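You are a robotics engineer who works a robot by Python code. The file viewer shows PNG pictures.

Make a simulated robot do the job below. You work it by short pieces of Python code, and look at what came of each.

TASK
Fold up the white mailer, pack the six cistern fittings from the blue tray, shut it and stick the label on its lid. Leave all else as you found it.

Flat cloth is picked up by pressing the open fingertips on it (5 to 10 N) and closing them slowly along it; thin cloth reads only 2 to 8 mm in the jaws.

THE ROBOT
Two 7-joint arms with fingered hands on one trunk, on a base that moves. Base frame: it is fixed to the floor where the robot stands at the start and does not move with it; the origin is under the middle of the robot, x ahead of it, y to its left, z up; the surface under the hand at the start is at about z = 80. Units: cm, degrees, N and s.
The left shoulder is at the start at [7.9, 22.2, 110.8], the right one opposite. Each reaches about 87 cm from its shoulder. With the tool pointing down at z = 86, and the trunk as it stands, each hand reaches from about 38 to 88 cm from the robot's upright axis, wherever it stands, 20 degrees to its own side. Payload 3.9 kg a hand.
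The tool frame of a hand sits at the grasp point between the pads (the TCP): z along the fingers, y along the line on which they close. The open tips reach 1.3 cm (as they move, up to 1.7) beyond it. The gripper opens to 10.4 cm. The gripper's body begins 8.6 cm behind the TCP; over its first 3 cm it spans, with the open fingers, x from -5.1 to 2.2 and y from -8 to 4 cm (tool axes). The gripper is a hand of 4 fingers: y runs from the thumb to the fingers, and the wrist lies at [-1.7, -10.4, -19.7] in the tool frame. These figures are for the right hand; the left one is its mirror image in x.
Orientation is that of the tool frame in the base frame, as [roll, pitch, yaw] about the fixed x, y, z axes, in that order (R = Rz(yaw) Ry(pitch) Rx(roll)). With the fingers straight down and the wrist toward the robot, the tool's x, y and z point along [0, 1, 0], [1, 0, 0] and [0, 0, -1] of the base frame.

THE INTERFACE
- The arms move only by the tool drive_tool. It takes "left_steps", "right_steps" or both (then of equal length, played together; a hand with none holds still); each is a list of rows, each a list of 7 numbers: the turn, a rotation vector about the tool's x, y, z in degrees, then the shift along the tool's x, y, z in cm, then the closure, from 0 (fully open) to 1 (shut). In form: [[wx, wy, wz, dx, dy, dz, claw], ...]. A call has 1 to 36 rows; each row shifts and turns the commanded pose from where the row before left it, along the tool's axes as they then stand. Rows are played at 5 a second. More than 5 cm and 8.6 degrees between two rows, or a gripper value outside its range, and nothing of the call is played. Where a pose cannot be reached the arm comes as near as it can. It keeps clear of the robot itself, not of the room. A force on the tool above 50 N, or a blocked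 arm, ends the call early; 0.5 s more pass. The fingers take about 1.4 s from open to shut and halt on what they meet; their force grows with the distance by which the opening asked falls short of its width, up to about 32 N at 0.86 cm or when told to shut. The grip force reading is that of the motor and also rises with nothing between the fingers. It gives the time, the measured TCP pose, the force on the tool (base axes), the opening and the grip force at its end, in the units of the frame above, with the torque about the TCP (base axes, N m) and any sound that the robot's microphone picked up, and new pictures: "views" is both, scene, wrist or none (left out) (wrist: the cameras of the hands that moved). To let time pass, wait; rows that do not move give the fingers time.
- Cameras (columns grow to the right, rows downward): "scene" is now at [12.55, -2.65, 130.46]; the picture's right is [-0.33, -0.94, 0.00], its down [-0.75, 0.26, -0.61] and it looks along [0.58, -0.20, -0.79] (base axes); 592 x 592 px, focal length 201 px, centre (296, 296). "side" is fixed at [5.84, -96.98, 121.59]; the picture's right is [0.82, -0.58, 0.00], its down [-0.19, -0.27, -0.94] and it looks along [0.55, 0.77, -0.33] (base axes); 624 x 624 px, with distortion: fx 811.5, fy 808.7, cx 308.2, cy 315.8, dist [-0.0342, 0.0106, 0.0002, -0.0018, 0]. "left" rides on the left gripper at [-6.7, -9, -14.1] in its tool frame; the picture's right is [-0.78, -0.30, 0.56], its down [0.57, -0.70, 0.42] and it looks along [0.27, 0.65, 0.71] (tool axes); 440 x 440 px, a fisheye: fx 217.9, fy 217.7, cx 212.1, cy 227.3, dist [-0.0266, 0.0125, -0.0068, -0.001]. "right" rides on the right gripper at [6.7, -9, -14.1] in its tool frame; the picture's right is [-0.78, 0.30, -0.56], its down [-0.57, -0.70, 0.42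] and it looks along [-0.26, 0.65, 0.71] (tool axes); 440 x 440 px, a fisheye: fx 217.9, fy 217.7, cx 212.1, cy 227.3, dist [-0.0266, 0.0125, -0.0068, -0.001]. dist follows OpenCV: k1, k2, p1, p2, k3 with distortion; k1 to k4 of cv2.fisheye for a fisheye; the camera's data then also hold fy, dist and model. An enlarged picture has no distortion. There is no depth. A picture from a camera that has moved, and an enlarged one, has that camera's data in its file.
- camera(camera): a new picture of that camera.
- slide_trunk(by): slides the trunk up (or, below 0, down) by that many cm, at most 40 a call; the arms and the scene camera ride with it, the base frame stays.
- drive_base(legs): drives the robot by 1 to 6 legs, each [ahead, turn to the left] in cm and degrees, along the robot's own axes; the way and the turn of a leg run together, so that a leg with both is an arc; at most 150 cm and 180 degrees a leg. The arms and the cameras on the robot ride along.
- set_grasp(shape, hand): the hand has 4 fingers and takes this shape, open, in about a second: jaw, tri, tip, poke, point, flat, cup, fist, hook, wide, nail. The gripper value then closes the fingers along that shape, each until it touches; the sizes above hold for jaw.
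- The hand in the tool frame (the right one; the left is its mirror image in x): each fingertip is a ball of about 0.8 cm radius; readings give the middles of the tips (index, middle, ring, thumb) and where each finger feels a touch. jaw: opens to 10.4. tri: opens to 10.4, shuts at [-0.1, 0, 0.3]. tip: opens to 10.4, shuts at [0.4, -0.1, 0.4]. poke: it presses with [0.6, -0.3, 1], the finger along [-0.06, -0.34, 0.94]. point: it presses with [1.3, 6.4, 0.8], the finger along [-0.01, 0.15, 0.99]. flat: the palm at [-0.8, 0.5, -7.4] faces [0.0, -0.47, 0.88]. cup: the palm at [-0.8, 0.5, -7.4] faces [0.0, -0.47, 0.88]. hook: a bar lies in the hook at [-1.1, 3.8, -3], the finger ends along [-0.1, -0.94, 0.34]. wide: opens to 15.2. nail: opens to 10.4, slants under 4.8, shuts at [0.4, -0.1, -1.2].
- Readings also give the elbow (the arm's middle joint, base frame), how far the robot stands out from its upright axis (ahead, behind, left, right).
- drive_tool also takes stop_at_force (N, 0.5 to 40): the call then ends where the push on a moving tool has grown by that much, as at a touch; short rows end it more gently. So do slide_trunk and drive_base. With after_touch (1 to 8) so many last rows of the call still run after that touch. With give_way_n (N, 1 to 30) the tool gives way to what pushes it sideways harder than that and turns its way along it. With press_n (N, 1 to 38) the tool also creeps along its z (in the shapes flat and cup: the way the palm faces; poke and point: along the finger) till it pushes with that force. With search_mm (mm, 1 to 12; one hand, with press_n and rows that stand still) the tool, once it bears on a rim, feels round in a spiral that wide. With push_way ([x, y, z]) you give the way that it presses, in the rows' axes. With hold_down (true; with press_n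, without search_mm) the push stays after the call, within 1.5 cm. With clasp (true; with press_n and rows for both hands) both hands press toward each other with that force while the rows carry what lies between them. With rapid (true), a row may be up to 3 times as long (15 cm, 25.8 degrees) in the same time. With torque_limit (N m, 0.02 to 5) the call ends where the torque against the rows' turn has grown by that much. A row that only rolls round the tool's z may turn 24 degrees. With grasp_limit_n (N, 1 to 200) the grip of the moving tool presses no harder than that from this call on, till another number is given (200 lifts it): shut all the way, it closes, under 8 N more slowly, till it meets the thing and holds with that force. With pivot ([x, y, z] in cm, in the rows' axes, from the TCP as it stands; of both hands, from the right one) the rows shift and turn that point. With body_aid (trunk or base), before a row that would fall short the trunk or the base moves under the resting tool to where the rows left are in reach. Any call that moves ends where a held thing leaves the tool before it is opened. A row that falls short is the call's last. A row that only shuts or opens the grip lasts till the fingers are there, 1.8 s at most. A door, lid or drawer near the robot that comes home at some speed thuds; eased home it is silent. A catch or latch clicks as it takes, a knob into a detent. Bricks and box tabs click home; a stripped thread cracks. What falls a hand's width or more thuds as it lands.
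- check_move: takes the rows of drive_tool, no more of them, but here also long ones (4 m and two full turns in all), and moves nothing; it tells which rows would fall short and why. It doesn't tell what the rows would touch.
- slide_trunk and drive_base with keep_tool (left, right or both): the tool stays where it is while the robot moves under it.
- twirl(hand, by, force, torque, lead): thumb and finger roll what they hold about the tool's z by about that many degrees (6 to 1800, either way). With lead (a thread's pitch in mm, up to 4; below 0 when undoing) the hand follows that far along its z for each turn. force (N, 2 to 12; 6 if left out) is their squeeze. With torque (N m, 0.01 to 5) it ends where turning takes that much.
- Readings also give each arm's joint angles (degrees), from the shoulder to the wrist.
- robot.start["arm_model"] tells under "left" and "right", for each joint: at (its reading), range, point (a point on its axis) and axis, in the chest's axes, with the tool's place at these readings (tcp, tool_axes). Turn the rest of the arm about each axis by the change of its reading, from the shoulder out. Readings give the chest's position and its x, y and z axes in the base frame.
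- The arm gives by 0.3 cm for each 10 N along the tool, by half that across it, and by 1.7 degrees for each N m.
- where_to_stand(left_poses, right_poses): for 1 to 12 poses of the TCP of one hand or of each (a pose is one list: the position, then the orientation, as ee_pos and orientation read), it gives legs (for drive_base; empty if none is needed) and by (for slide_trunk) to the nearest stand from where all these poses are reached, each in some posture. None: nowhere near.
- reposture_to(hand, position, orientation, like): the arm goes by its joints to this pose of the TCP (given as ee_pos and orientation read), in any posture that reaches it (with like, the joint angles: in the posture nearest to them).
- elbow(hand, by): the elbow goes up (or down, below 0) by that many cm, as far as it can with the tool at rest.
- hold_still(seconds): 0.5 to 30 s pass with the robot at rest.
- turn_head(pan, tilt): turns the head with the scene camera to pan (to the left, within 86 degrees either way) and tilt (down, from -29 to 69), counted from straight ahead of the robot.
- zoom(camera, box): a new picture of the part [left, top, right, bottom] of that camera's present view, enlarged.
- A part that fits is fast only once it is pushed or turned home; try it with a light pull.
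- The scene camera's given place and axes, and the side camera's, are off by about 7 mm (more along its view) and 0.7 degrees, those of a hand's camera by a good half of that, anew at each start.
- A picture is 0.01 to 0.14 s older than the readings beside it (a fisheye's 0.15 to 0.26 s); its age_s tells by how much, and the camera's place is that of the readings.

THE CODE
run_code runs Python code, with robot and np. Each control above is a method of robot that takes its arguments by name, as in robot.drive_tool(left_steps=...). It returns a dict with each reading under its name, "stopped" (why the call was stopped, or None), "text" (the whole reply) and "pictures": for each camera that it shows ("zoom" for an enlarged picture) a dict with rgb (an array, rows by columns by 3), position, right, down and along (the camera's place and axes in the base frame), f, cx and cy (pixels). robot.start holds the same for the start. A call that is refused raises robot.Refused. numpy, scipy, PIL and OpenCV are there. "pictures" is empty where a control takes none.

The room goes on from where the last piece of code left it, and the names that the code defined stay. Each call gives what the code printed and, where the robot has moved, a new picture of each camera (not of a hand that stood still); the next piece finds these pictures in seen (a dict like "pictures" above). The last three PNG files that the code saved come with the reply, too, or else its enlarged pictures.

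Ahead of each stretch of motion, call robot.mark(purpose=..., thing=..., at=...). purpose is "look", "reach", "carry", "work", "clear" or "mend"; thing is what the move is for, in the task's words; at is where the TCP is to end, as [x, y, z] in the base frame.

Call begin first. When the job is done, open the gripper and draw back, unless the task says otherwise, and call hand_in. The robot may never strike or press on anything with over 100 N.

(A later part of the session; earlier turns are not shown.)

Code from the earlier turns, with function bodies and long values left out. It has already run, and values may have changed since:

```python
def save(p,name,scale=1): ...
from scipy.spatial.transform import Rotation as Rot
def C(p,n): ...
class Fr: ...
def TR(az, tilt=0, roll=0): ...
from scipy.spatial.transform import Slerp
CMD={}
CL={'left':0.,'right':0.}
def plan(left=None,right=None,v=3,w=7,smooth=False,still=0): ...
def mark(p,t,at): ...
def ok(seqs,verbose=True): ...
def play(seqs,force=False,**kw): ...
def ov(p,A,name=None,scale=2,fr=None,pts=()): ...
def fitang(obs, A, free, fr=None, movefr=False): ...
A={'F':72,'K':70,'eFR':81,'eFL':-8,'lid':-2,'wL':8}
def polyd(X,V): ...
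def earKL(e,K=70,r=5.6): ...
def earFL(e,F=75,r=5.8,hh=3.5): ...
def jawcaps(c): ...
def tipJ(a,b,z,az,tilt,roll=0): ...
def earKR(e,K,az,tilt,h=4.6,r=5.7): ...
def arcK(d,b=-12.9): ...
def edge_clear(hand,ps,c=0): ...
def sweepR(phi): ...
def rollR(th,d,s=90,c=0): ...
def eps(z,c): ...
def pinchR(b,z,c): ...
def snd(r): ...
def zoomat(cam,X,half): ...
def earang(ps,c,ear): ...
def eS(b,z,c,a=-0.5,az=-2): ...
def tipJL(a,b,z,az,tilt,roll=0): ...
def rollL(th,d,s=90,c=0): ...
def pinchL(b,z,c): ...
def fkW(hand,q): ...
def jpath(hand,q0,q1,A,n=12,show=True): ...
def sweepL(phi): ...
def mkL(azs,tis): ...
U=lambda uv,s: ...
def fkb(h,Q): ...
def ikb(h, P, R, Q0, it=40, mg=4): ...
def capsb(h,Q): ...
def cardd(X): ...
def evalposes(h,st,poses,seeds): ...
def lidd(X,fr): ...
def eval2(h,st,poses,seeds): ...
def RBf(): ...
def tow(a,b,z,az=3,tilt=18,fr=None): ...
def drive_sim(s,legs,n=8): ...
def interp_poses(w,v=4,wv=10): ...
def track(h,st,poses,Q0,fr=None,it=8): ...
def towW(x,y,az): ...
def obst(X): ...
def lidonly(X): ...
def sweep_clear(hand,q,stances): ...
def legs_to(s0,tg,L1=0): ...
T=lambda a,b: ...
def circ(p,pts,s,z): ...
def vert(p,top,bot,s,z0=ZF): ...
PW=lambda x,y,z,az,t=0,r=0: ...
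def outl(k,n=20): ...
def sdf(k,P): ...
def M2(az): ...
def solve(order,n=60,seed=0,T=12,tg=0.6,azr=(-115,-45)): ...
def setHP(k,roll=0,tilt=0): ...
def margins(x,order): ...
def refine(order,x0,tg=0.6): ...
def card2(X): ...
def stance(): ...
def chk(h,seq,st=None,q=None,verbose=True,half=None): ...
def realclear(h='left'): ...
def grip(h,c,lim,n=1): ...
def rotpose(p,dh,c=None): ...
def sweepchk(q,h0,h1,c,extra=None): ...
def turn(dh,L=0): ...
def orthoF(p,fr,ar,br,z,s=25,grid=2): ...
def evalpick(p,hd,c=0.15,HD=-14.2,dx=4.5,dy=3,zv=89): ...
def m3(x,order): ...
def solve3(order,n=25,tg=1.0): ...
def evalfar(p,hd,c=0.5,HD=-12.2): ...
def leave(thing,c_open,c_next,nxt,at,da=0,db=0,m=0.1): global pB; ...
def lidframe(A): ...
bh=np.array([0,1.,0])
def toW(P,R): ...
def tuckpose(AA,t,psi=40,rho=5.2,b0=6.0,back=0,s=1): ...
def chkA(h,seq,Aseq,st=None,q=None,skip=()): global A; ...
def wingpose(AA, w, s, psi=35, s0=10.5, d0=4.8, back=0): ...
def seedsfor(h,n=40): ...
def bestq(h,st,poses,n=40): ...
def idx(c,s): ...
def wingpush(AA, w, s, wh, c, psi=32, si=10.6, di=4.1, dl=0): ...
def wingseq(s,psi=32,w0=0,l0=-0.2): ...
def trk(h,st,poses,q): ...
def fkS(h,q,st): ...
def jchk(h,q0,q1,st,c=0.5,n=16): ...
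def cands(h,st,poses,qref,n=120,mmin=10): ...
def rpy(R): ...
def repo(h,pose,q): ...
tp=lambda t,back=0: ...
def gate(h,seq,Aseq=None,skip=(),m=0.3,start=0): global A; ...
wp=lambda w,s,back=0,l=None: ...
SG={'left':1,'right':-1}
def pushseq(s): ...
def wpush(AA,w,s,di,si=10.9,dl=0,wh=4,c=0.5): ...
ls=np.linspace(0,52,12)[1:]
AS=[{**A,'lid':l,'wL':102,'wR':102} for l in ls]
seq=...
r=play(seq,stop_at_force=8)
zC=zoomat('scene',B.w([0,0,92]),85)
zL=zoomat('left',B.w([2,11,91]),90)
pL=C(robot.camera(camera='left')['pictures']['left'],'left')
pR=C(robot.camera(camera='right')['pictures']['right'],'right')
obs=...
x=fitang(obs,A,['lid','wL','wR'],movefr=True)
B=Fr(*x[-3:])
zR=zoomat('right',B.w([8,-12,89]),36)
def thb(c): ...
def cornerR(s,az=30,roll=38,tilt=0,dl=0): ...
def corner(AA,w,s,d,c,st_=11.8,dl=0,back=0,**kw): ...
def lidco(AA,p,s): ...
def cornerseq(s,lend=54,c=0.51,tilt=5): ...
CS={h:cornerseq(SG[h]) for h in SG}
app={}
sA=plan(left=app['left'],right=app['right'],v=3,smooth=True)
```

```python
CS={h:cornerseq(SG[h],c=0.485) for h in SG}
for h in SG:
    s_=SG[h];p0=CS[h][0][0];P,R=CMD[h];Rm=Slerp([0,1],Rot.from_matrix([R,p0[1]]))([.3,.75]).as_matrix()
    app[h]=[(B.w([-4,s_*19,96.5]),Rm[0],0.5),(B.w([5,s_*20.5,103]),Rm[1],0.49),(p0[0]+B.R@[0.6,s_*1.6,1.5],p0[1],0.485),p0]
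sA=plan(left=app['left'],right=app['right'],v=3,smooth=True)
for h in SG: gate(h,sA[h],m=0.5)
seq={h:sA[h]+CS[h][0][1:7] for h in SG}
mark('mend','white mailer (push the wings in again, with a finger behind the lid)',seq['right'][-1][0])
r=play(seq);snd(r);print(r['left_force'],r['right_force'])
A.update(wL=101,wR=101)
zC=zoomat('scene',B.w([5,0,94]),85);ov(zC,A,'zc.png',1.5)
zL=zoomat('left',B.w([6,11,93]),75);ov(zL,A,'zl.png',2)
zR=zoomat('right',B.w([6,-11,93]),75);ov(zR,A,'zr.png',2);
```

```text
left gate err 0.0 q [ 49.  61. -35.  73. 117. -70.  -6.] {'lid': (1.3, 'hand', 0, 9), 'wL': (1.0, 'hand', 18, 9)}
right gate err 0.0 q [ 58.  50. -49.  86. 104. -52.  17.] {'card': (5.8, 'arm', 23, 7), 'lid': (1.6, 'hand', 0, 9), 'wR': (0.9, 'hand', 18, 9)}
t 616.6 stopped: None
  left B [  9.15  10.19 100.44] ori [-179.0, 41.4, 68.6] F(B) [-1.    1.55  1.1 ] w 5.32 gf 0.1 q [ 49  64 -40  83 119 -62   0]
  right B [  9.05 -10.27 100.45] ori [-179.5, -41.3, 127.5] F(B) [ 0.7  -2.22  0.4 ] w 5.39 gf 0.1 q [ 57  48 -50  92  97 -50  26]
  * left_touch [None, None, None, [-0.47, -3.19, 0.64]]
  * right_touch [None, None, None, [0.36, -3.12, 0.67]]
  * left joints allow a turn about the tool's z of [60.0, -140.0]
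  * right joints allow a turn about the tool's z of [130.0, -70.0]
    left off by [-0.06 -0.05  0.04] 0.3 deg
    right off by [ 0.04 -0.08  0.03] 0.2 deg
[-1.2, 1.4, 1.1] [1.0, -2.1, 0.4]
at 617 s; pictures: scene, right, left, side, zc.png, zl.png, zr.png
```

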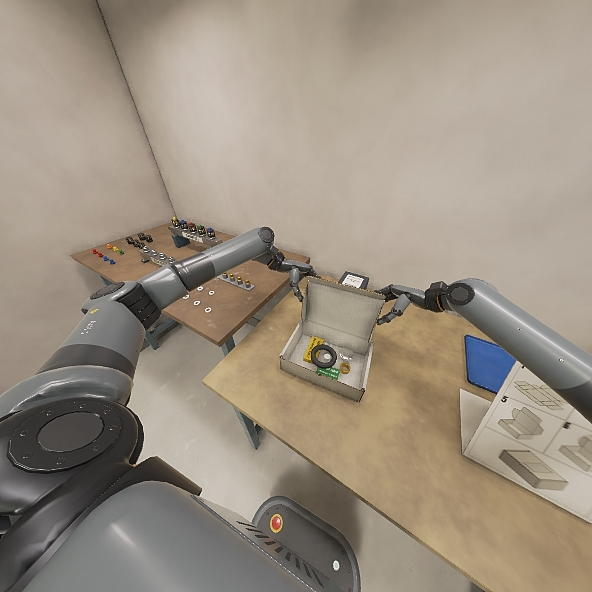

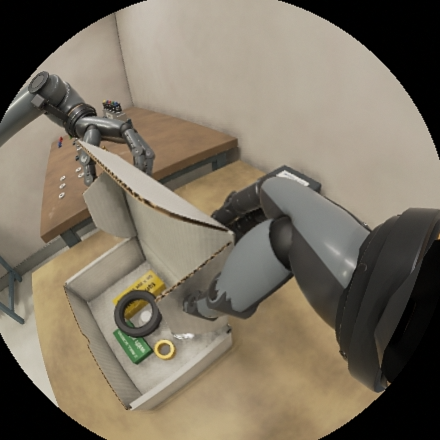

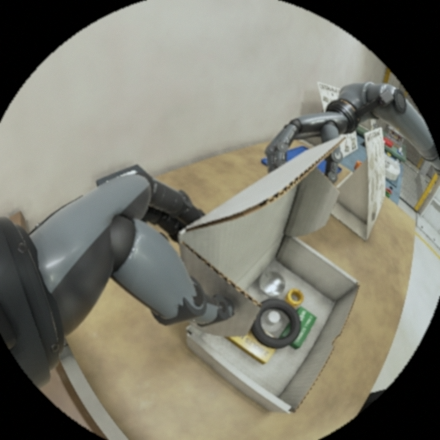

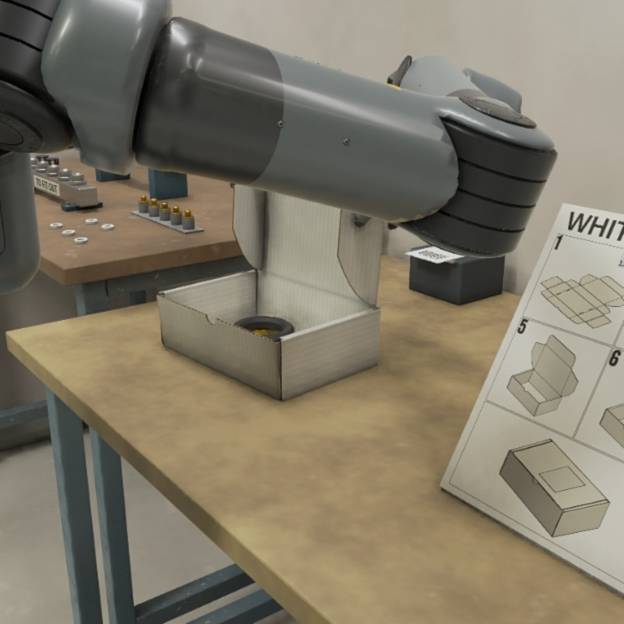

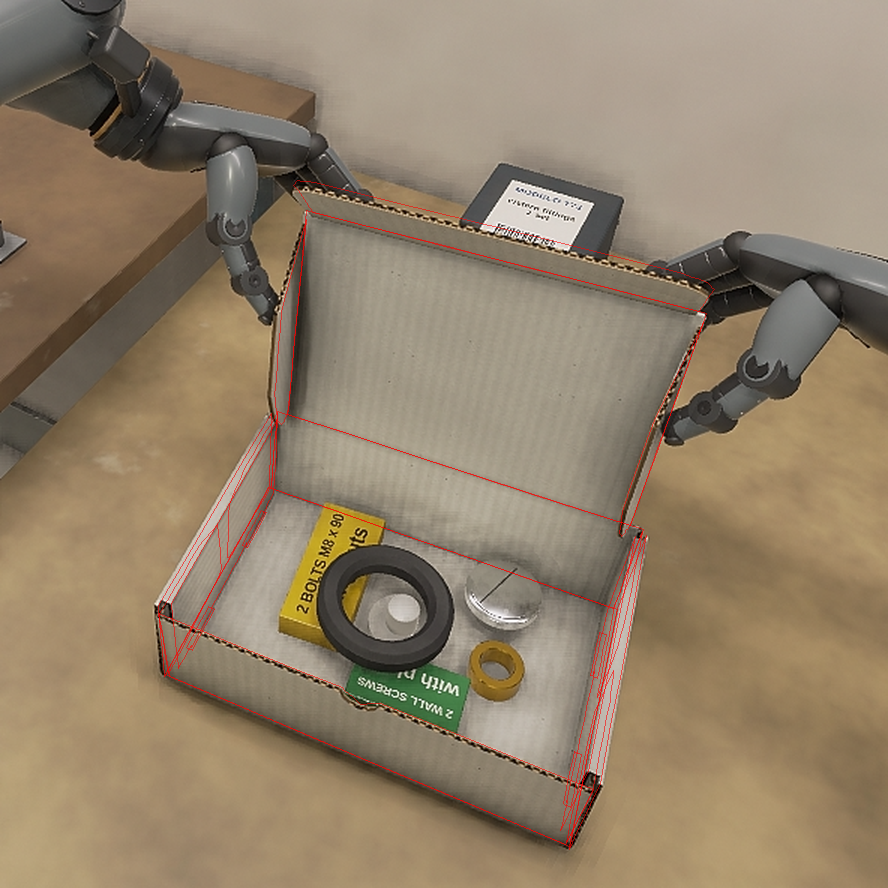

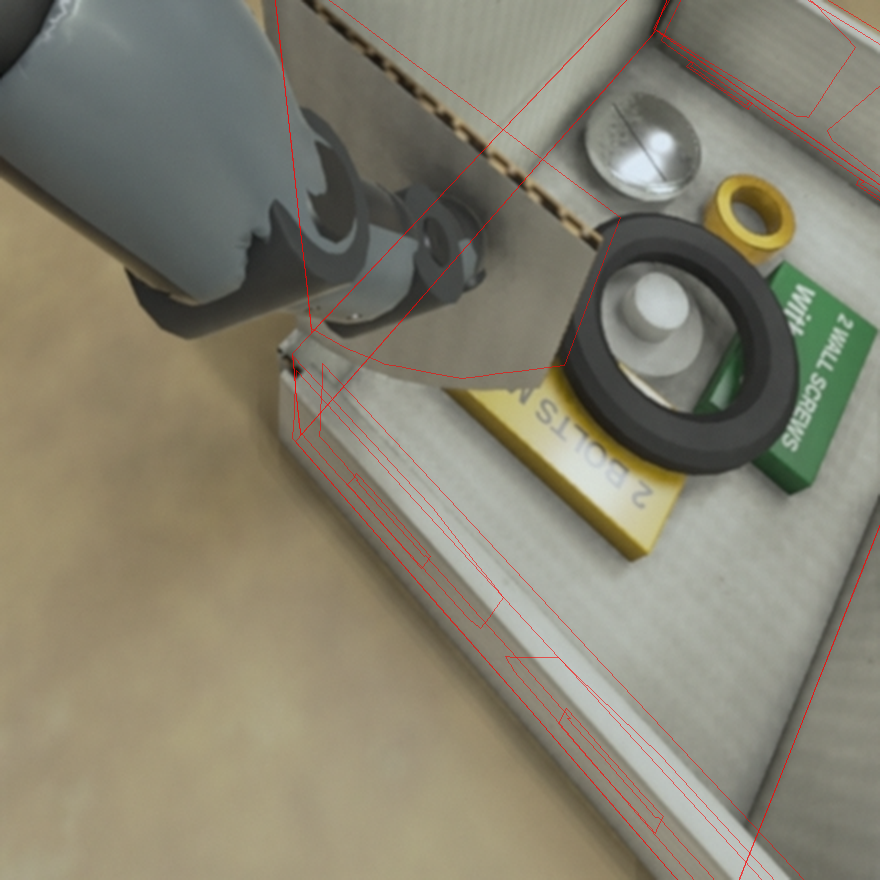

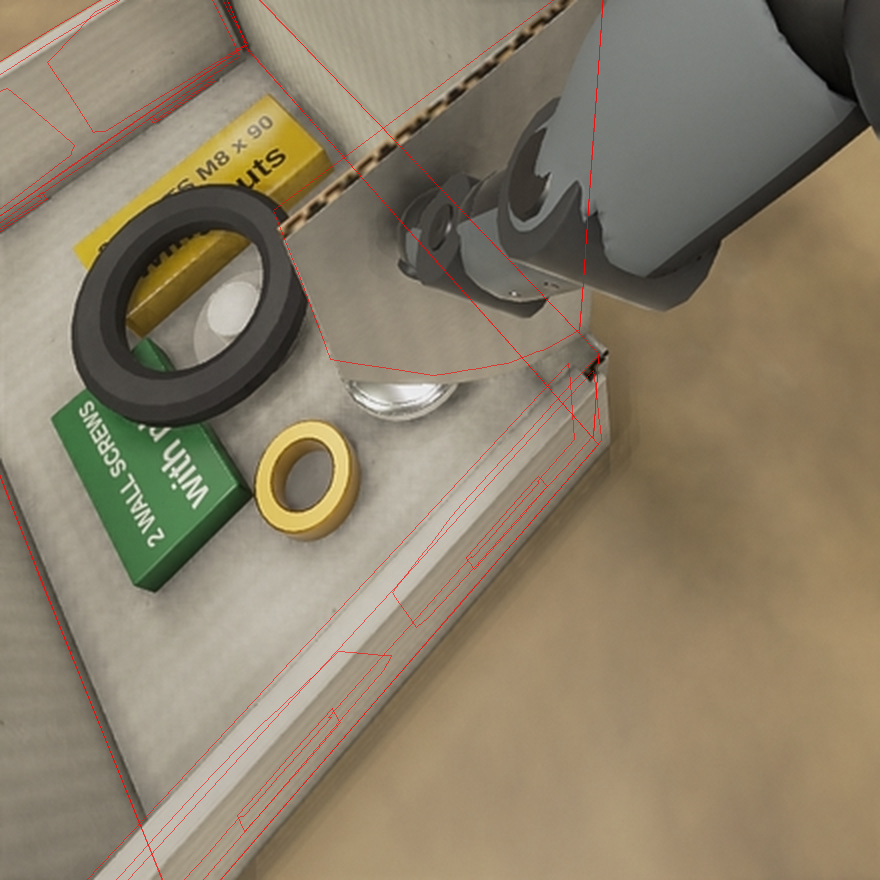

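```python
Aw={**A};CS2={}
for h in SG:
    s_=SG[h];l0=A['lid'];dE=4.25 if s_>0 else 4.35
    CS2[h]=([corner({**A,'lid':l},102,s_,dE,0.505,st_=11.8-0.4*min(1,(l-l0)/20),dl=l0-4.5+0.7*(l-l0),tilt=5) for l in np.linspace(l0,56,15)[1:]],[{**A,'lid':l} for l in np.linspace(l0,56,15)[1:]])
    gate(h,*CS2[h],skip=('wL','wR','lid'))
mark('work','white mailer (lower the lid, wings inside)',CS2['right'][0][-1][0])
r=play({h:CS2[h][0][:7] for h in SG});snd(r);print(r['left_force'],r['right_force'])
A['lid']=CS2['left'][1][6]['lid'];print(A['lid'])
zC=zoomat('scene',B.w([3,0,93]),85);ov(zC,A,'zc.png',1.5)
zS=zoomat('side',B.w([2,-5,92]),150);ov(zS,A,'zs.png',1.5);
```

```text
left gate err 0.0 q [  2.  75. -16. 117. 127. -24. -45.] {'tuck': (2.0, 'hand', 3, 0)}
right gate err 0.0 q [ 20.  51. -48. 121.  27. -19.  37.] {'tuck': (1.9, 'hand', 3, 0), 'inR': (2.4, 'hand', 18, 13)}
t 618.8 stopped: None
  left B [ 3.31 10.27 98.25] ori [160.8, 29.5, 56.6] F(B) [2.1  0.62 1.8 ] w 5.18 gf 0.0 q [ 28  79 -31 108 122 -38 -14]
  right B [  3.43 -10.47  98.2 ] ori [160.4, -29.3, 139.2] F(B) [-0.04 -1.    0.9 ] w 5.16 gf 0.1 q [ 44  58 -53 116  66 -30  37]
  * left_touch [[-1.31, 2.78, 0.48], None, None, [-0.47, -3.06, 0.72]]
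  * right_touch [[1.29, 2.79, 0.56], None, None, [0.44, -3.01, 0.59]]
  * left joints allow a turn about the tool's z of [160.0, -20.0]
  * right joints allow a turn about the tool's z of [140.0, -10.0]
    left off by [-0.08  0.01  0.16] 0.4 deg
    right off by [ 0.13 -0.22  0.15] 0.1 deg
[2.0, 0.9, 1.8] [0.1, -1.0, 0.9]
27.04183291939282
at 619 s; pictures: scene, right, left, side, zc.png, zs.png
```

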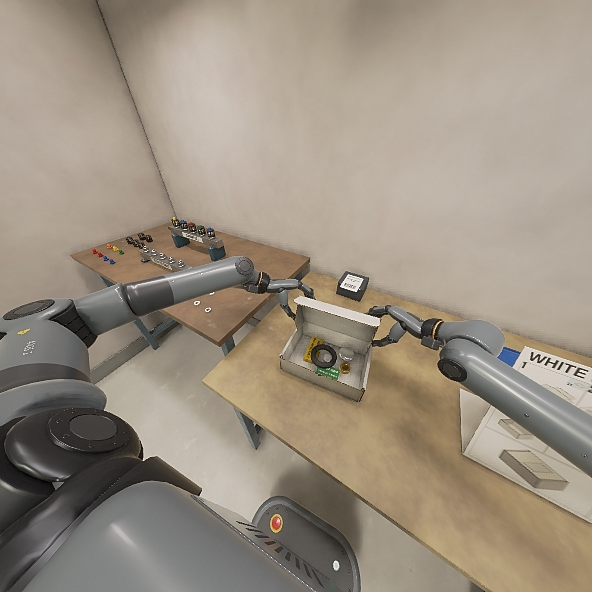

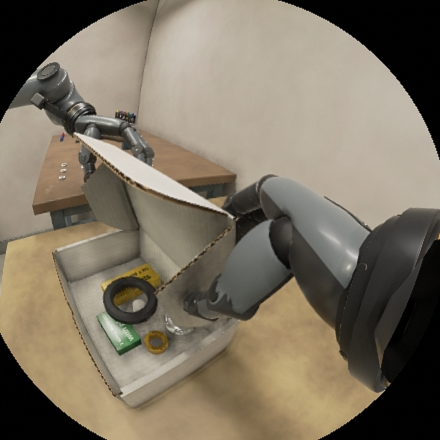

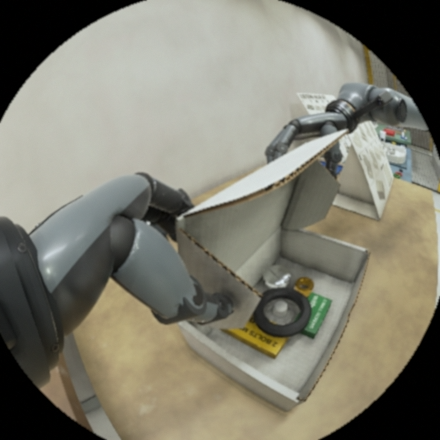

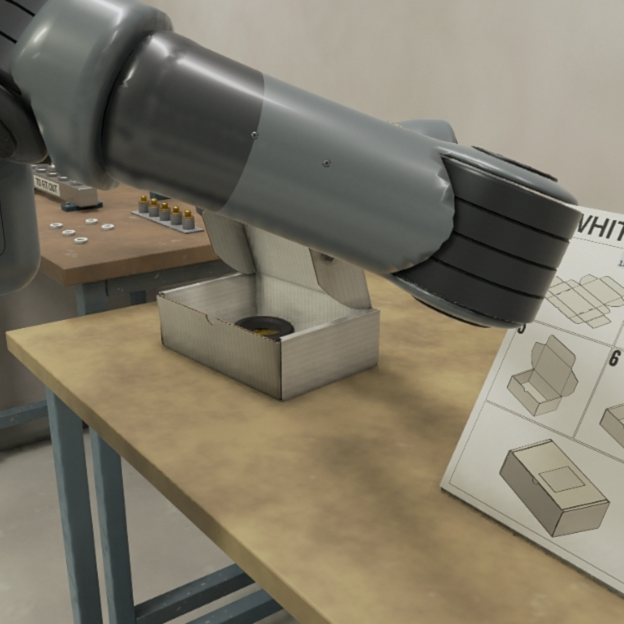

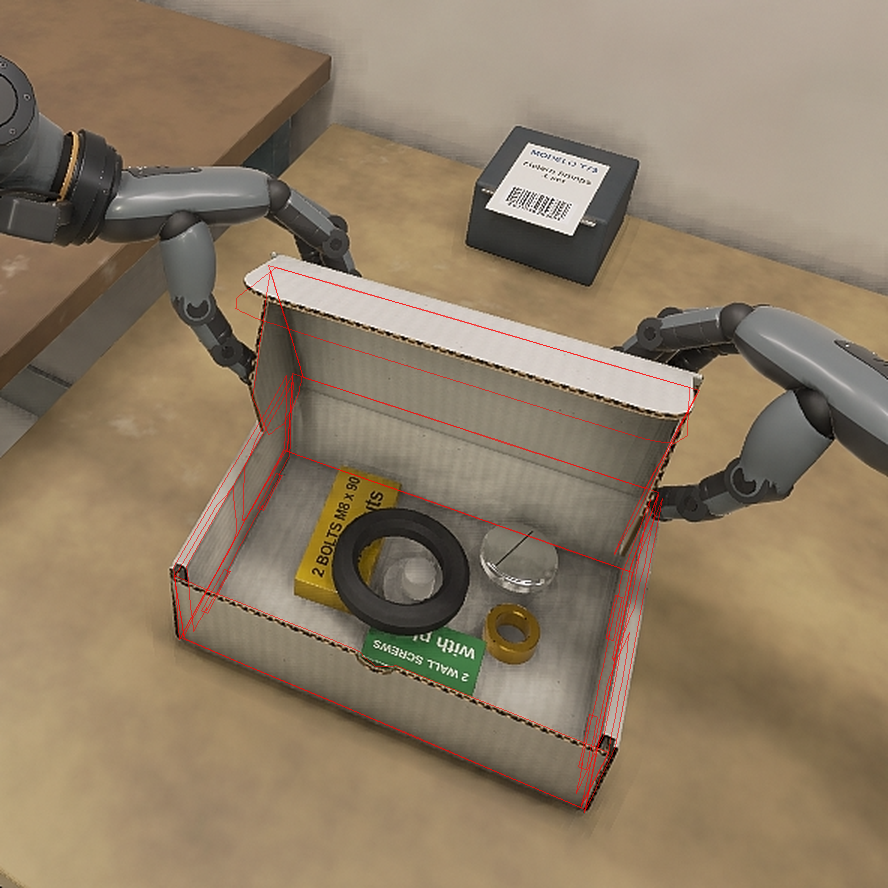

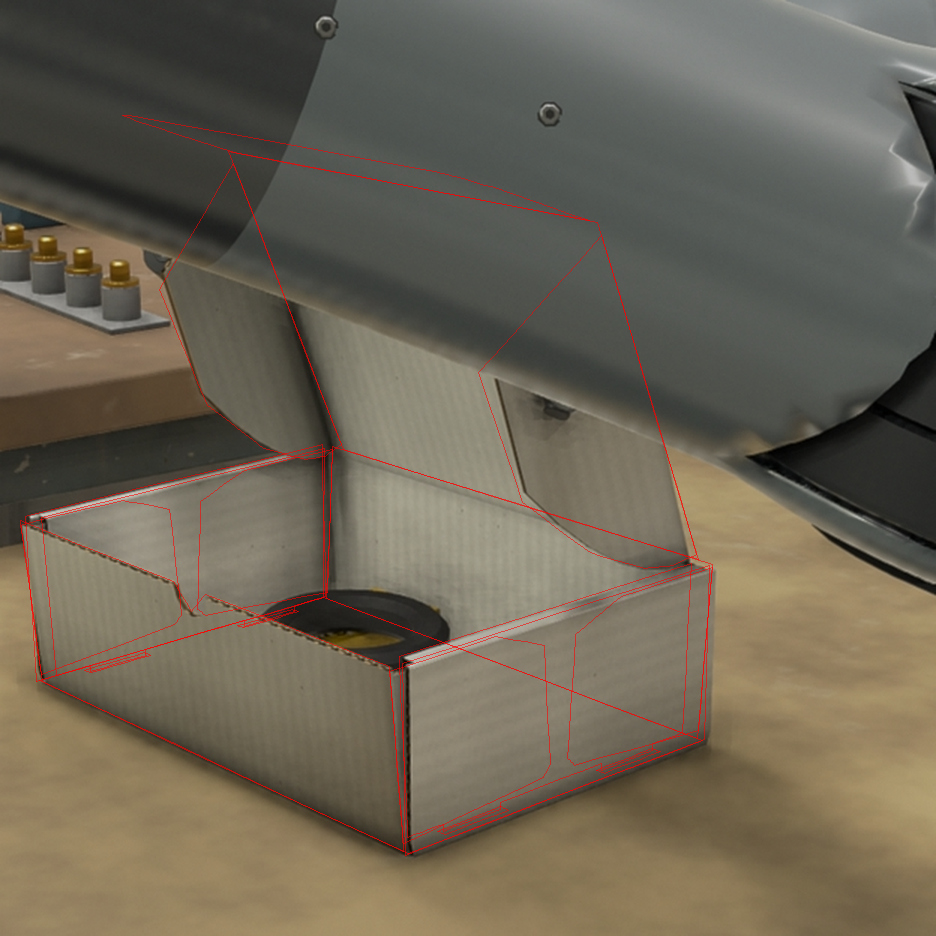

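```python
r=play({h:CS2[h][0][7:] for h in SG});snd(r);print(r['left_force'],r['right_force'])
A.update(K=89.5,lid=51,tuck=44)
zC=zoomat('scene',B.w([0,0,91]),80);ov(zC,A,'zc.png',1.5)
zS=zoomat('side',B.w([0,-5,91]),150);ov(zS,A,'zs.png',1.5)
pL=C(robot.camera(camera='left')['pictures']['left'],'left');pR=C(robot.camera(camera='right')['pictures']['right'],'right');ov(pR,A,'ovr.png',2);
```

```text
t 620.8 stopped: None
  left B [-0.61 10.3  94.12] ori [144.7, 15.4, 50.5] F(B) [-0.33  1.26  2.  ] w 5.18 gf 0.0 q [  2  75 -15 118 127 -24 -44]
  right B [ -0.41 -10.43  93.88] ori [144.7, -15.1, 145.2] F(B) [-0.74 -1.71  0.8 ] w 5.16 gf 0.1 q [ 20  51 -48 121  28 -19  37]
  * left_touch [[-1.1, 2.85, 0.68], None, None, [-0.52, -2.98, 0.7]]
  * right_touch [[1.25, 2.68, 0.75], None, None, [0.35, -3.11, 0.62]]
  * left joints allow a turn about the tool's z of [170.0, -10.0]
  * right joints allow a turn about the tool's z of [90.0, -300.0]
    left off by [-0.17  0.04  0.32] 0.4 deg
    right off by [ 0.09 -0.18  0.15] 0.1 deg
[-0.5, 1.2, 2.0] [-0.5, -1.8, 0.8]
at 621 s; pictures: scene, right, left, side, zc.png, zs.png, ovr.png
```

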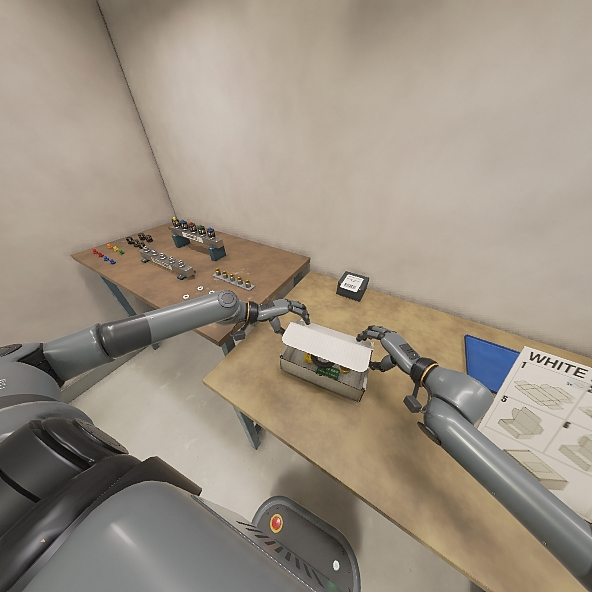

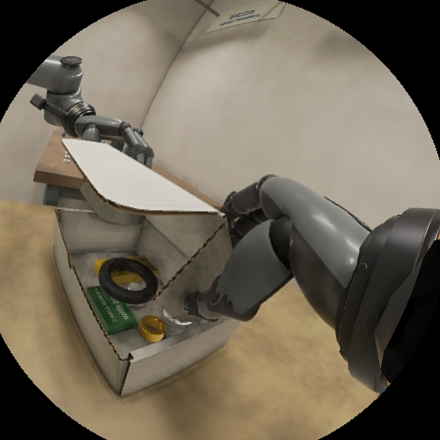

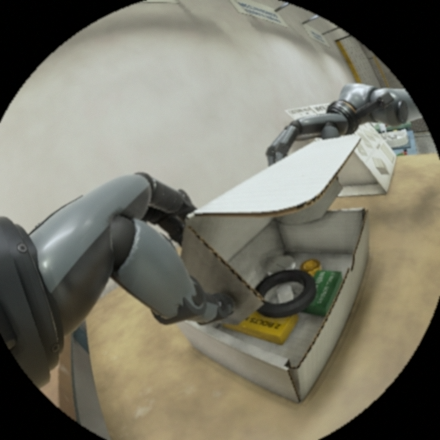

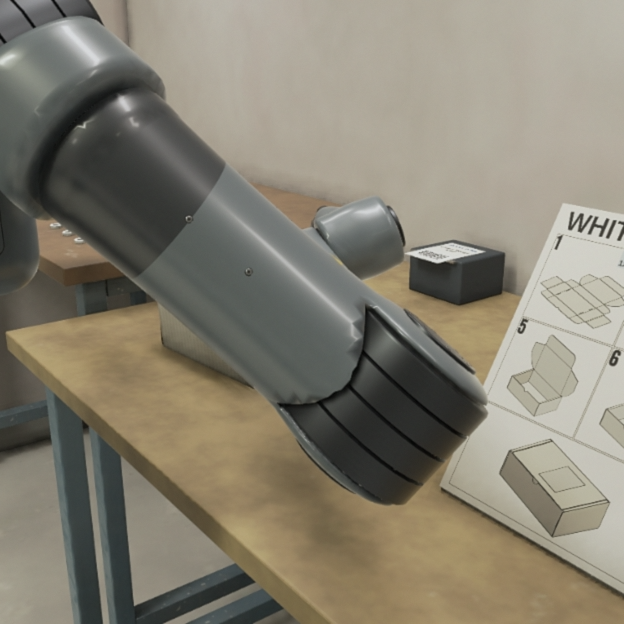

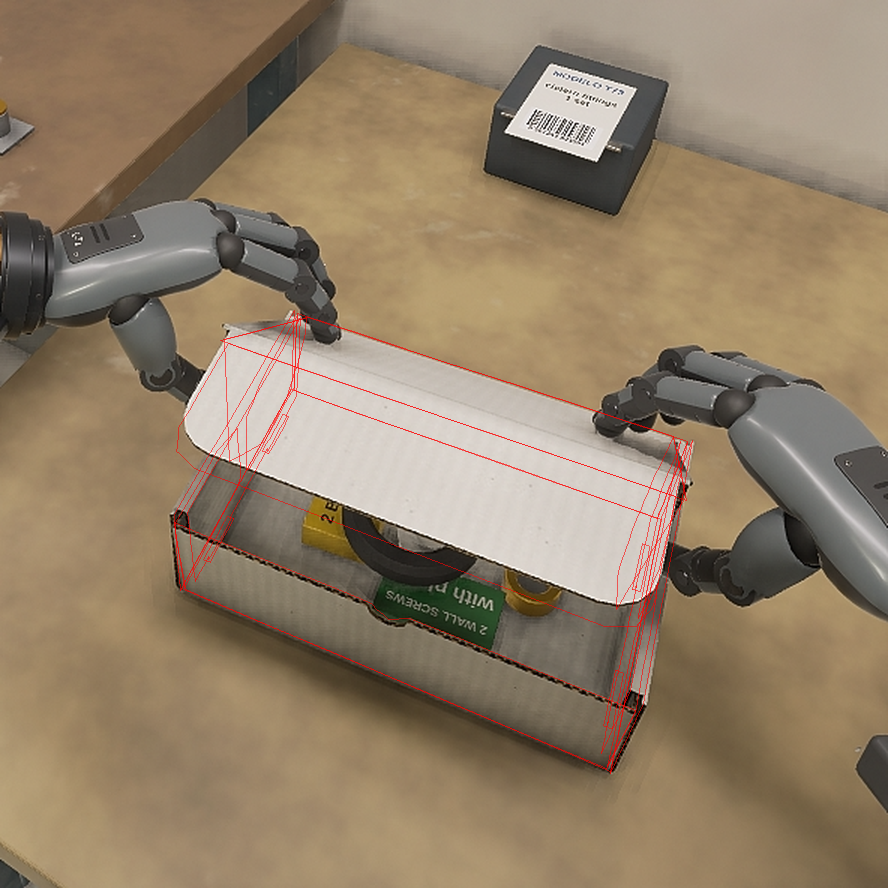

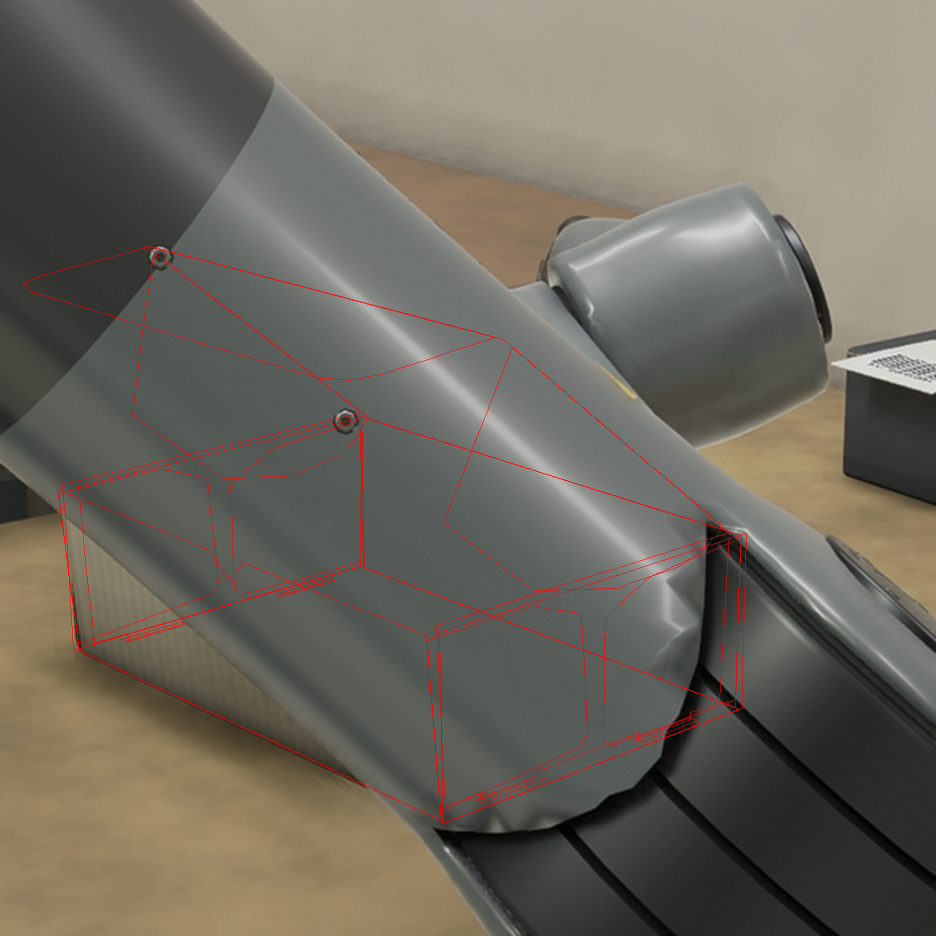

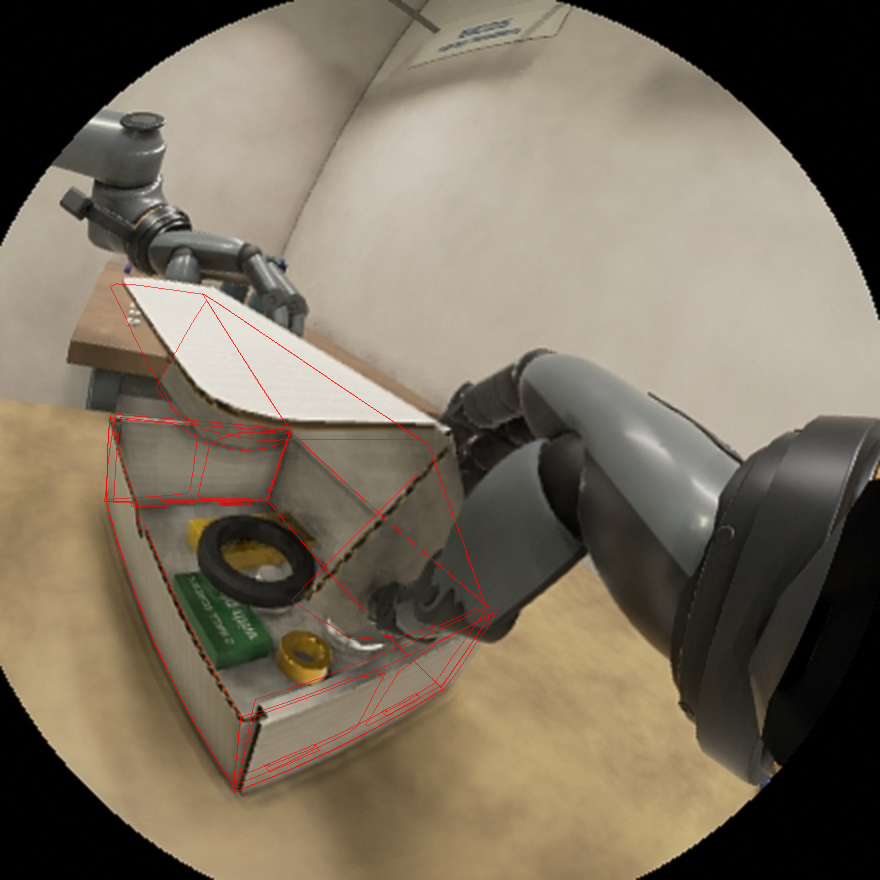

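```python
obs=[(zC,'lid',2,(227,328),1.5),(zC,'lid',1,(688,483),1.5),(zC,'F',5,(172,524),1.5),(zC,'F',1,(640,706),1.5),(zC,'base',0,(613,770),1.5),(zC,'base',3,(179,588),1.5),
(pR,'lid',1,(447,432),2),(pR,'tuck',3,(232,404),2),(zC,'tuck',3,(622,604),1.5),(zC,'tuck',4,(207,449),1.5)]
x=fitang(obs[:7],A,['lid'],movefr=True);B=Fr(*x[-3:]);A['lid']=x[0];A['K']=89;x=fitang(obs[:7],A,['lid']);A['lid']=x[0]
A['tuck']=44;ov(zC,A,'zc.png',1.5);ov(pR,A,'ovr.png',2)
for h in SG: print(h,lidco(A,CMD[h]+(CL[h],),SG[h]),B.l(CMD[h][0]+CMD[h][1]@thb(CL[h])).round(1))
def lidpush(AA,s,R,c,sf,bf,off=0.95):
    o,u,n=lidframe(AA);X=B.w(o+sf*u-off*n+bf*bh);return X-R@idx(c,s),R,c
def tuckthumb(AA,t,R,c,rho=4.6,b0=-1.5,off=0.95):
    o,u,n=lidframe(AA);ct,sn=np.cos(np.radians(t)),np.sin(np.radians(t));X=B.w(o+16.5*u+rho*(u*ct+n*sn)+off*(u*sn-n*ct)+b0*bh);return X-R@thb(c),R,c
RL=TR(B.yaw-52,28,-2)
for tilt,roll in ((0,25),(5,30),(10,20)):
    RR=TR(B.yaw+5,tilt,roll);P,R=CMD['right'];Rm=Slerp([0,1],Rot.from_matrix([R,RR]))([.25,.7]).as_matrix()
    w=[(B.w([-0.6,-14,95.5]),Rm[0],0.45),(B.w([-2.5,-14,103]),Rm[1],0.3),tuckthumb(A,44,RR,0.2,off=3.2),tuckthumb(A,44,RR,0.2,off=1.5)]
    s=plan(right=w,v=3,smooth=True);An={**A,'wL':92,'wR':92};q=chkA('right',s['right'],[An]*len(s['right']))
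    pr=[(l,t) for l,t in zip(np.linspace(A['lid'],59,7),np.linspace(44,105,7))]+[(64,105),(70,104)]
    q=chkA('right',[tuckthumb({**A,'lid':l},t,RR,0.2) for l,t in pr],[{**An,'lid':l,'tuck':t} for l,t in pr],q=q)
ls=[A['lid'],55,62,70,80,90]
chkA('left',[lidpush({**A,'lid':l},1,RL,0.25,11.6,7.6) for l in ls],[{**An,'lid':l,'tuck':44 if l<50 else 100} for l in ls]);
```

```text
{'lid': np.float64(48.5)} [60.54 -8.8   8.39] res 0.18
{'lid': np.float64(49.2)} [] res 0.17
left [10.52 -0.73  7.71] [-2.6 11.8 91.7]
right [10.61 -0.55 -7.8 ] [ -2.8 -11.8  91.6]
right err 0.0 mg 8 q [ 46.  32. -54. 124.  28. -80.  85.] {'lid': (0.4, 'hand', 0, {'lid': 49, 'tuck': 44, 'wL': 92}), 'tuck': (0.5, 'hand', 18, {'lid': 49, 'tuck': 44, 'wL': 92}), 'wR': (0.9, 'hand', 30, {'lid': 49, 'tuck': 44, 'wL': 92})}
right err 0.0 mg 21 q [ 37.  32. -63. 116.  17. -67.  86.] {'F': (0.5, 'hand', 18, {'lid': 70, 'tuck': 104, 'wL': 92}), 'lid': (-1.0, 'hand', 9, {'lid': 57, 'tuck': 95, 'wL': 92}), 'tuck': (-0.1, 'hand', 18, {'lid': 57, 'tuck': 95, 'wL': 92})}
right err 0.0 mg 7 q [ 39.  32. -53. 126.  21. -74.  84.] {'lid': (0.6, 'hand', 0, {'lid': 49, 'tuck': 44, 'wL': 92}), 'tuck': (0.5, 'hand', 18, {'lid': 49, 'tuck': 44, 'wL': 92}), 'wR': (0.8, 'hand', 0, {'lid': 49, 'tuck': 44, 'wL': 92})}
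right err 0.0 mg 18 q [ 30.  31. -60. 117.   9. -60.  85.] {'F': (0.5, 'hand', 18, {'lid': 70, 'tuck': 104, 'wL': 92}), 'lid': (-1.0, 'hand', 30, {'lid': 64, 'tuck': 105, 'wL': 92}), 'tuck': (-0.1, 'hand', 18, {'lid': 49, 'tuck': 44, 'wL': 92})}
right err 0.0 mg 6 q [ 42.  27. -56. 125.  13. -84.  80.] {'lid': (0.6, 'hand', 0, {'lid': 49, 'tuck': 44, 'wL': 92}), 'tuck': (0.5, 'hand', 18, {'lid': 49, 'tuck': 44, 'wL': 92}), 'wR': (0.8, 'hand', 0, {'lid': 49, 'tuck': 44, 'wL': 92})}
right err 0.0 mg 19 q [ 33.  29. -64. 116.   1. -69.  83.] {'F': (0.5, 'hand', 18, {'lid': 70, 'tuck': 104, 'wL': 92}), 'lid': (-1.0, 'hand', 30, {'lid': 70, 'tuck': 104, 'wL': 92}), 'tuck': (-0.1, 'hand', 18, {'lid': 49, 'tuck': 44, 'wL': 92})}
left err 0.0 mg 21 q [ -4.  78. -19. 121. 119. -22. -56.] {'F': (1.6, 'hand', 18, {'lid': 90, 'tuck': 100, 'wL': 92}), 'lid': (-0.1, 'hand', 0, {'lid': 49, 'tuck': 44, 'wL': 92}), 'sL': (1.0, 'hand', 18, {'lid': 80, 'tuck': 100, 'wL': 92}), 'inL': (1.1, 'hand', 9, {'lid': 90, 'tuck': 100, 'wL': 92}), 'wL': (0.8, 'hand', 9, {'lid': 90, 'tuck': 100, 'wL': 92})}
at 621 s; pictures: zc.png, ovr.png
```

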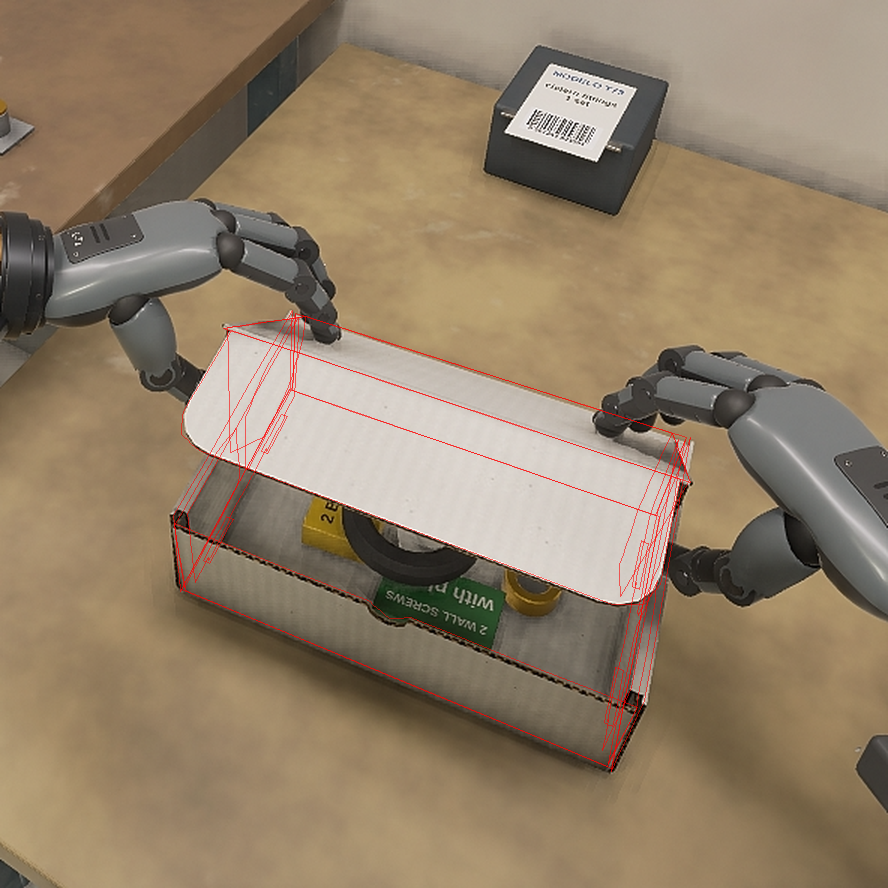

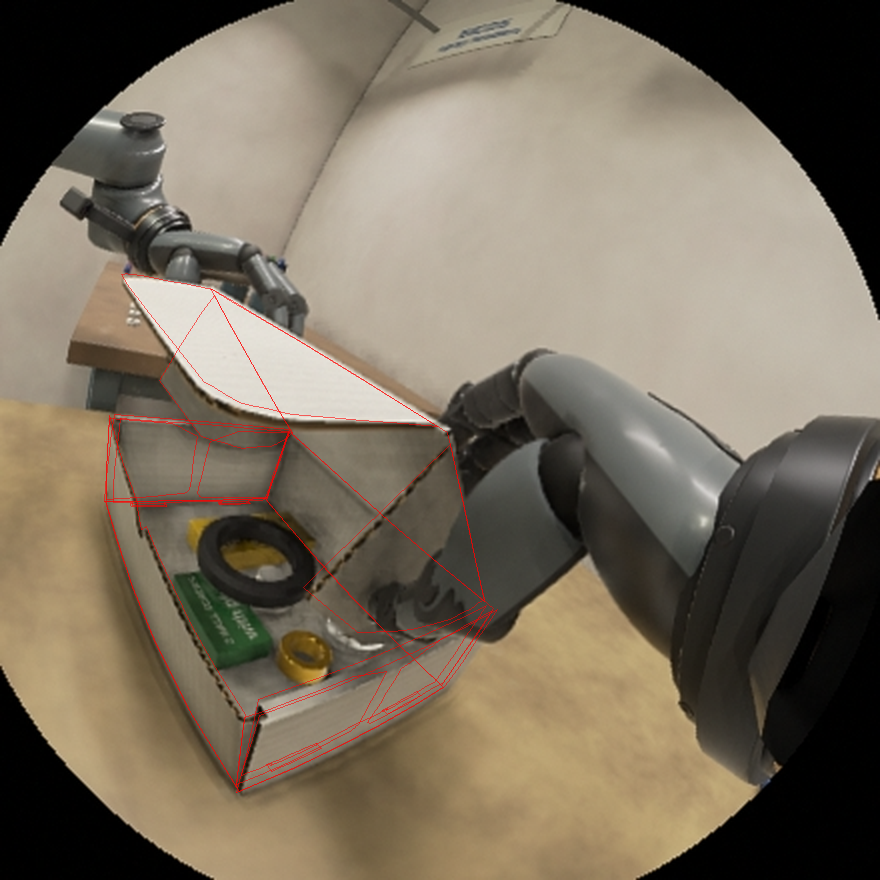

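```python
from scipy.optimize import brentq
A['tuck']=45
def tips3(c): return np.array([[0.72+0.5*(1-c),5.9-5.1*c,0.38],[-1.1,5.95-5.1*c,0.4],[-3.0-0.5*(1-c),5.95-5.1*c,0.0]])
def tuckpush(AA,t,c=0.28,gap=1.3,rho=4.7,off=0.95,tmin=8,roll=18,b0=-1.5):
    o,u,n=lidframe(AA)
    def f(tl):
        p=tuckthumb(AA,t,TR(B.yaw+3,tl,roll),c,rho=rho,off=off,b0=b0);X=B.l(p[0]+tips3(c)@p[1].T);return -((X-o)@n).max()-gap
    tl=tmin if f(tmin)>0 else brentq(f,tmin,75)
    return tuckthumb(AA,t,TR(B.yaw+3,tl,roll),c,rho=rho,off=off,b0=b0),tl
An={**A,'wL':92,'wR':92}
pr=[(l,t) for l,t in zip(np.linspace(A['lid'],59,9),np.linspace(45,106,9))]+[(63,106),(67,106),(70,105)]
TP=[tuckpush({**An,'lid':l},t) for l,t in pr];print([round(x[1]) for x in TP]);print([lidco({**An,'lid':l},x[0],-1)[0] for (l,t),x in zip(pr,TP)])
RR=TP[0][0][1];P,R=CMD['right'];Rm=Slerp([0,1],Rot.from_matrix([R,RR]))([.2,.65]).as_matrix()
wR_=[(B.w([-0.3,-14,95.5]),Rm[0],0.45),(B.w([-2.2,-15,103]),Rm[1],0.3),tuckthumb(A,45,RR,0.28,rho=4.7,off=3.4,b0=-4),tuckthumb(A,45,RR,0.28,rho=4.7,off=1.6)]
l_=lidco(A,CMD['left']+(CL['left'],),1)
RLs=Slerp([0,1],Rot.from_matrix([CMD['left'][1],RL]))
s=plan(right=wR_,v=3,smooth=True);n_=len(s['right'])
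s['left']=[lidpush(A,1,RLs(min(1,f*2.5)).as_matrix(),0.505-0.255*min(1,f*2.5),l_[0]+0.8*f,l_[2],off=-l_[1]+0.1*min(1,f*2.5)) for f in np.linspace(0,1,n_+1)[1:]]
gate('right',s['right'],[An]*n_,m=0.3);gate('left',s['left'],[An]*n_,skip=('lid','wL'))
q=chk('right',s['right'],verbose=False)[0];chkA('right',[x[0] for x in TP],[{**An,'lid':l,'tuck':t} for l,t in pr],q=q);ok(s)
```

```text
[8, 8, 8, 8, 8, 9, 11, 13, 14, 18, 22, 26]
[np.float64(14.92), np.float64(14.38), np.float64(13.79), np.float64(13.14), np.float64(12.44), np.float64(11.79), np.float64(11.32), np.float64(10.77), np.float64(10.12), np.float64(10.14), np.float64(10.15), np.float64(10.24)]
right gate err 0.0 q [ 45.  27. -58. 125.  15. -88.  83.] {'lid': (0.8, 'hand', 0, 0), 'tuck': (0.6, 'hand', 18, 8), 'wR': (1.1, 'hand', 0, 0)}
left gate err 0.0 q [  5.  83. -18. 121. 119. -25. -46.] {'tuck': (2.2, 'hand', 27, 0), 'sL': (2.4, 'hand', 18, 0), 'inL': (2.4, 'hand', 18, 0)}
right err 0.0 mg 20 q [ 33.  31. -73. 116. -22. -68.  95.] {'F': (0.4, 'hand', 18, {'lid': 70, 'tuck': 105, 'wL': 92}), 'lid': (0.3, 'hand', 9, {'lid': 55, 'tuck': 83, 'wL': 92}), 'tuck': (-0.0, 'hand', 18, {'lid': 49, 'tuck': 45, 'wL': 92})}
check: every row is in reach
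left
at 621 s; pictures: scene, side
```

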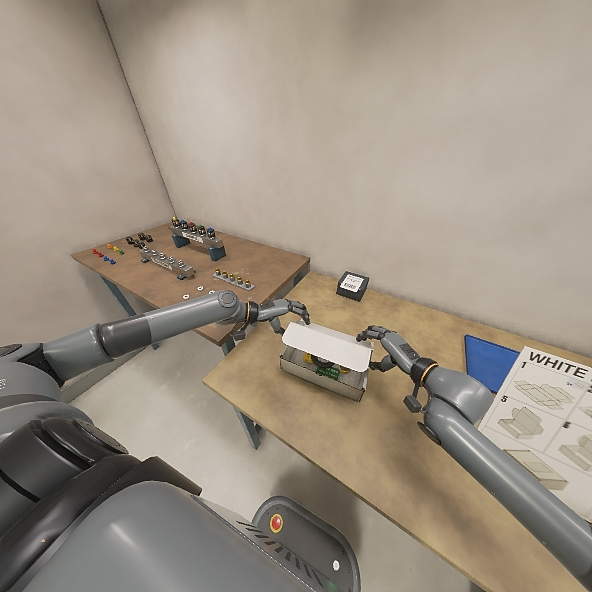

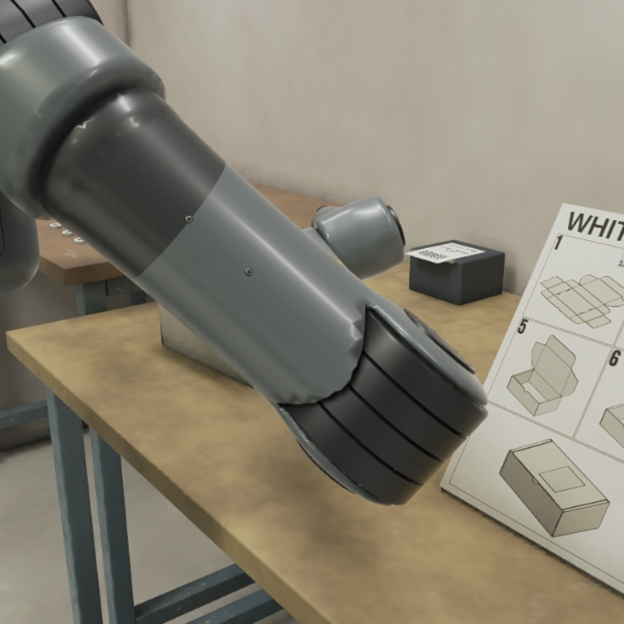

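```python
mark('reach','white mailer (tuck, to push it in)',s['right'][-1][0])
r=play(s);snd(r);print(r['left_force'],r['right_force'])
A.update(wL=90,wR=90)
zC=zoomat('scene',B.w([0,0,92]),80);ov(zC,A,'zc.png',1.5)
zL=zoomat('left',B.w([-5,4,93]),110);ov(zL,A,'zl.png',2);
```

```text
t 623.1 stopped: None
  right B [ -4.13  -1.49 101.3 ] ori [171.7, -17.7, 103.9] F(B) [-1.04  0.46  0.6 ] w 7.4 gf 0.1 q [ 45  28 -58 125  15 -88  84]
  left B [-1.24 11.66 94.45] ori [151.9, 1.8, 45.6] F(B) [ 0.92 -0.64  1.2 ] w 7.46 gf 0.0 q [  5  83 -18 122 120 -24 -46]
  * left_touch [[-1.5, 4.2, 0.6], None, None, None]
  * right_touch [None, None, None, [-0.62, -5.11, 1.15]]
  * left joints allow a turn about the tool's z of [170.0, -10.0]
  * right joints allow a turn about the tool's z of [80.0, -260.0]
    right off by [-0.03 -0.14  0.03] 0.2 deg
    left off by [-0.15 -0.07  0.1 ] 0.2 deg
[1.0, -0.5, 1.2] [-1.1, 0.3, 0.6]
at 623 s; pictures: scene, right, left, side, zc.png, zl.png
```

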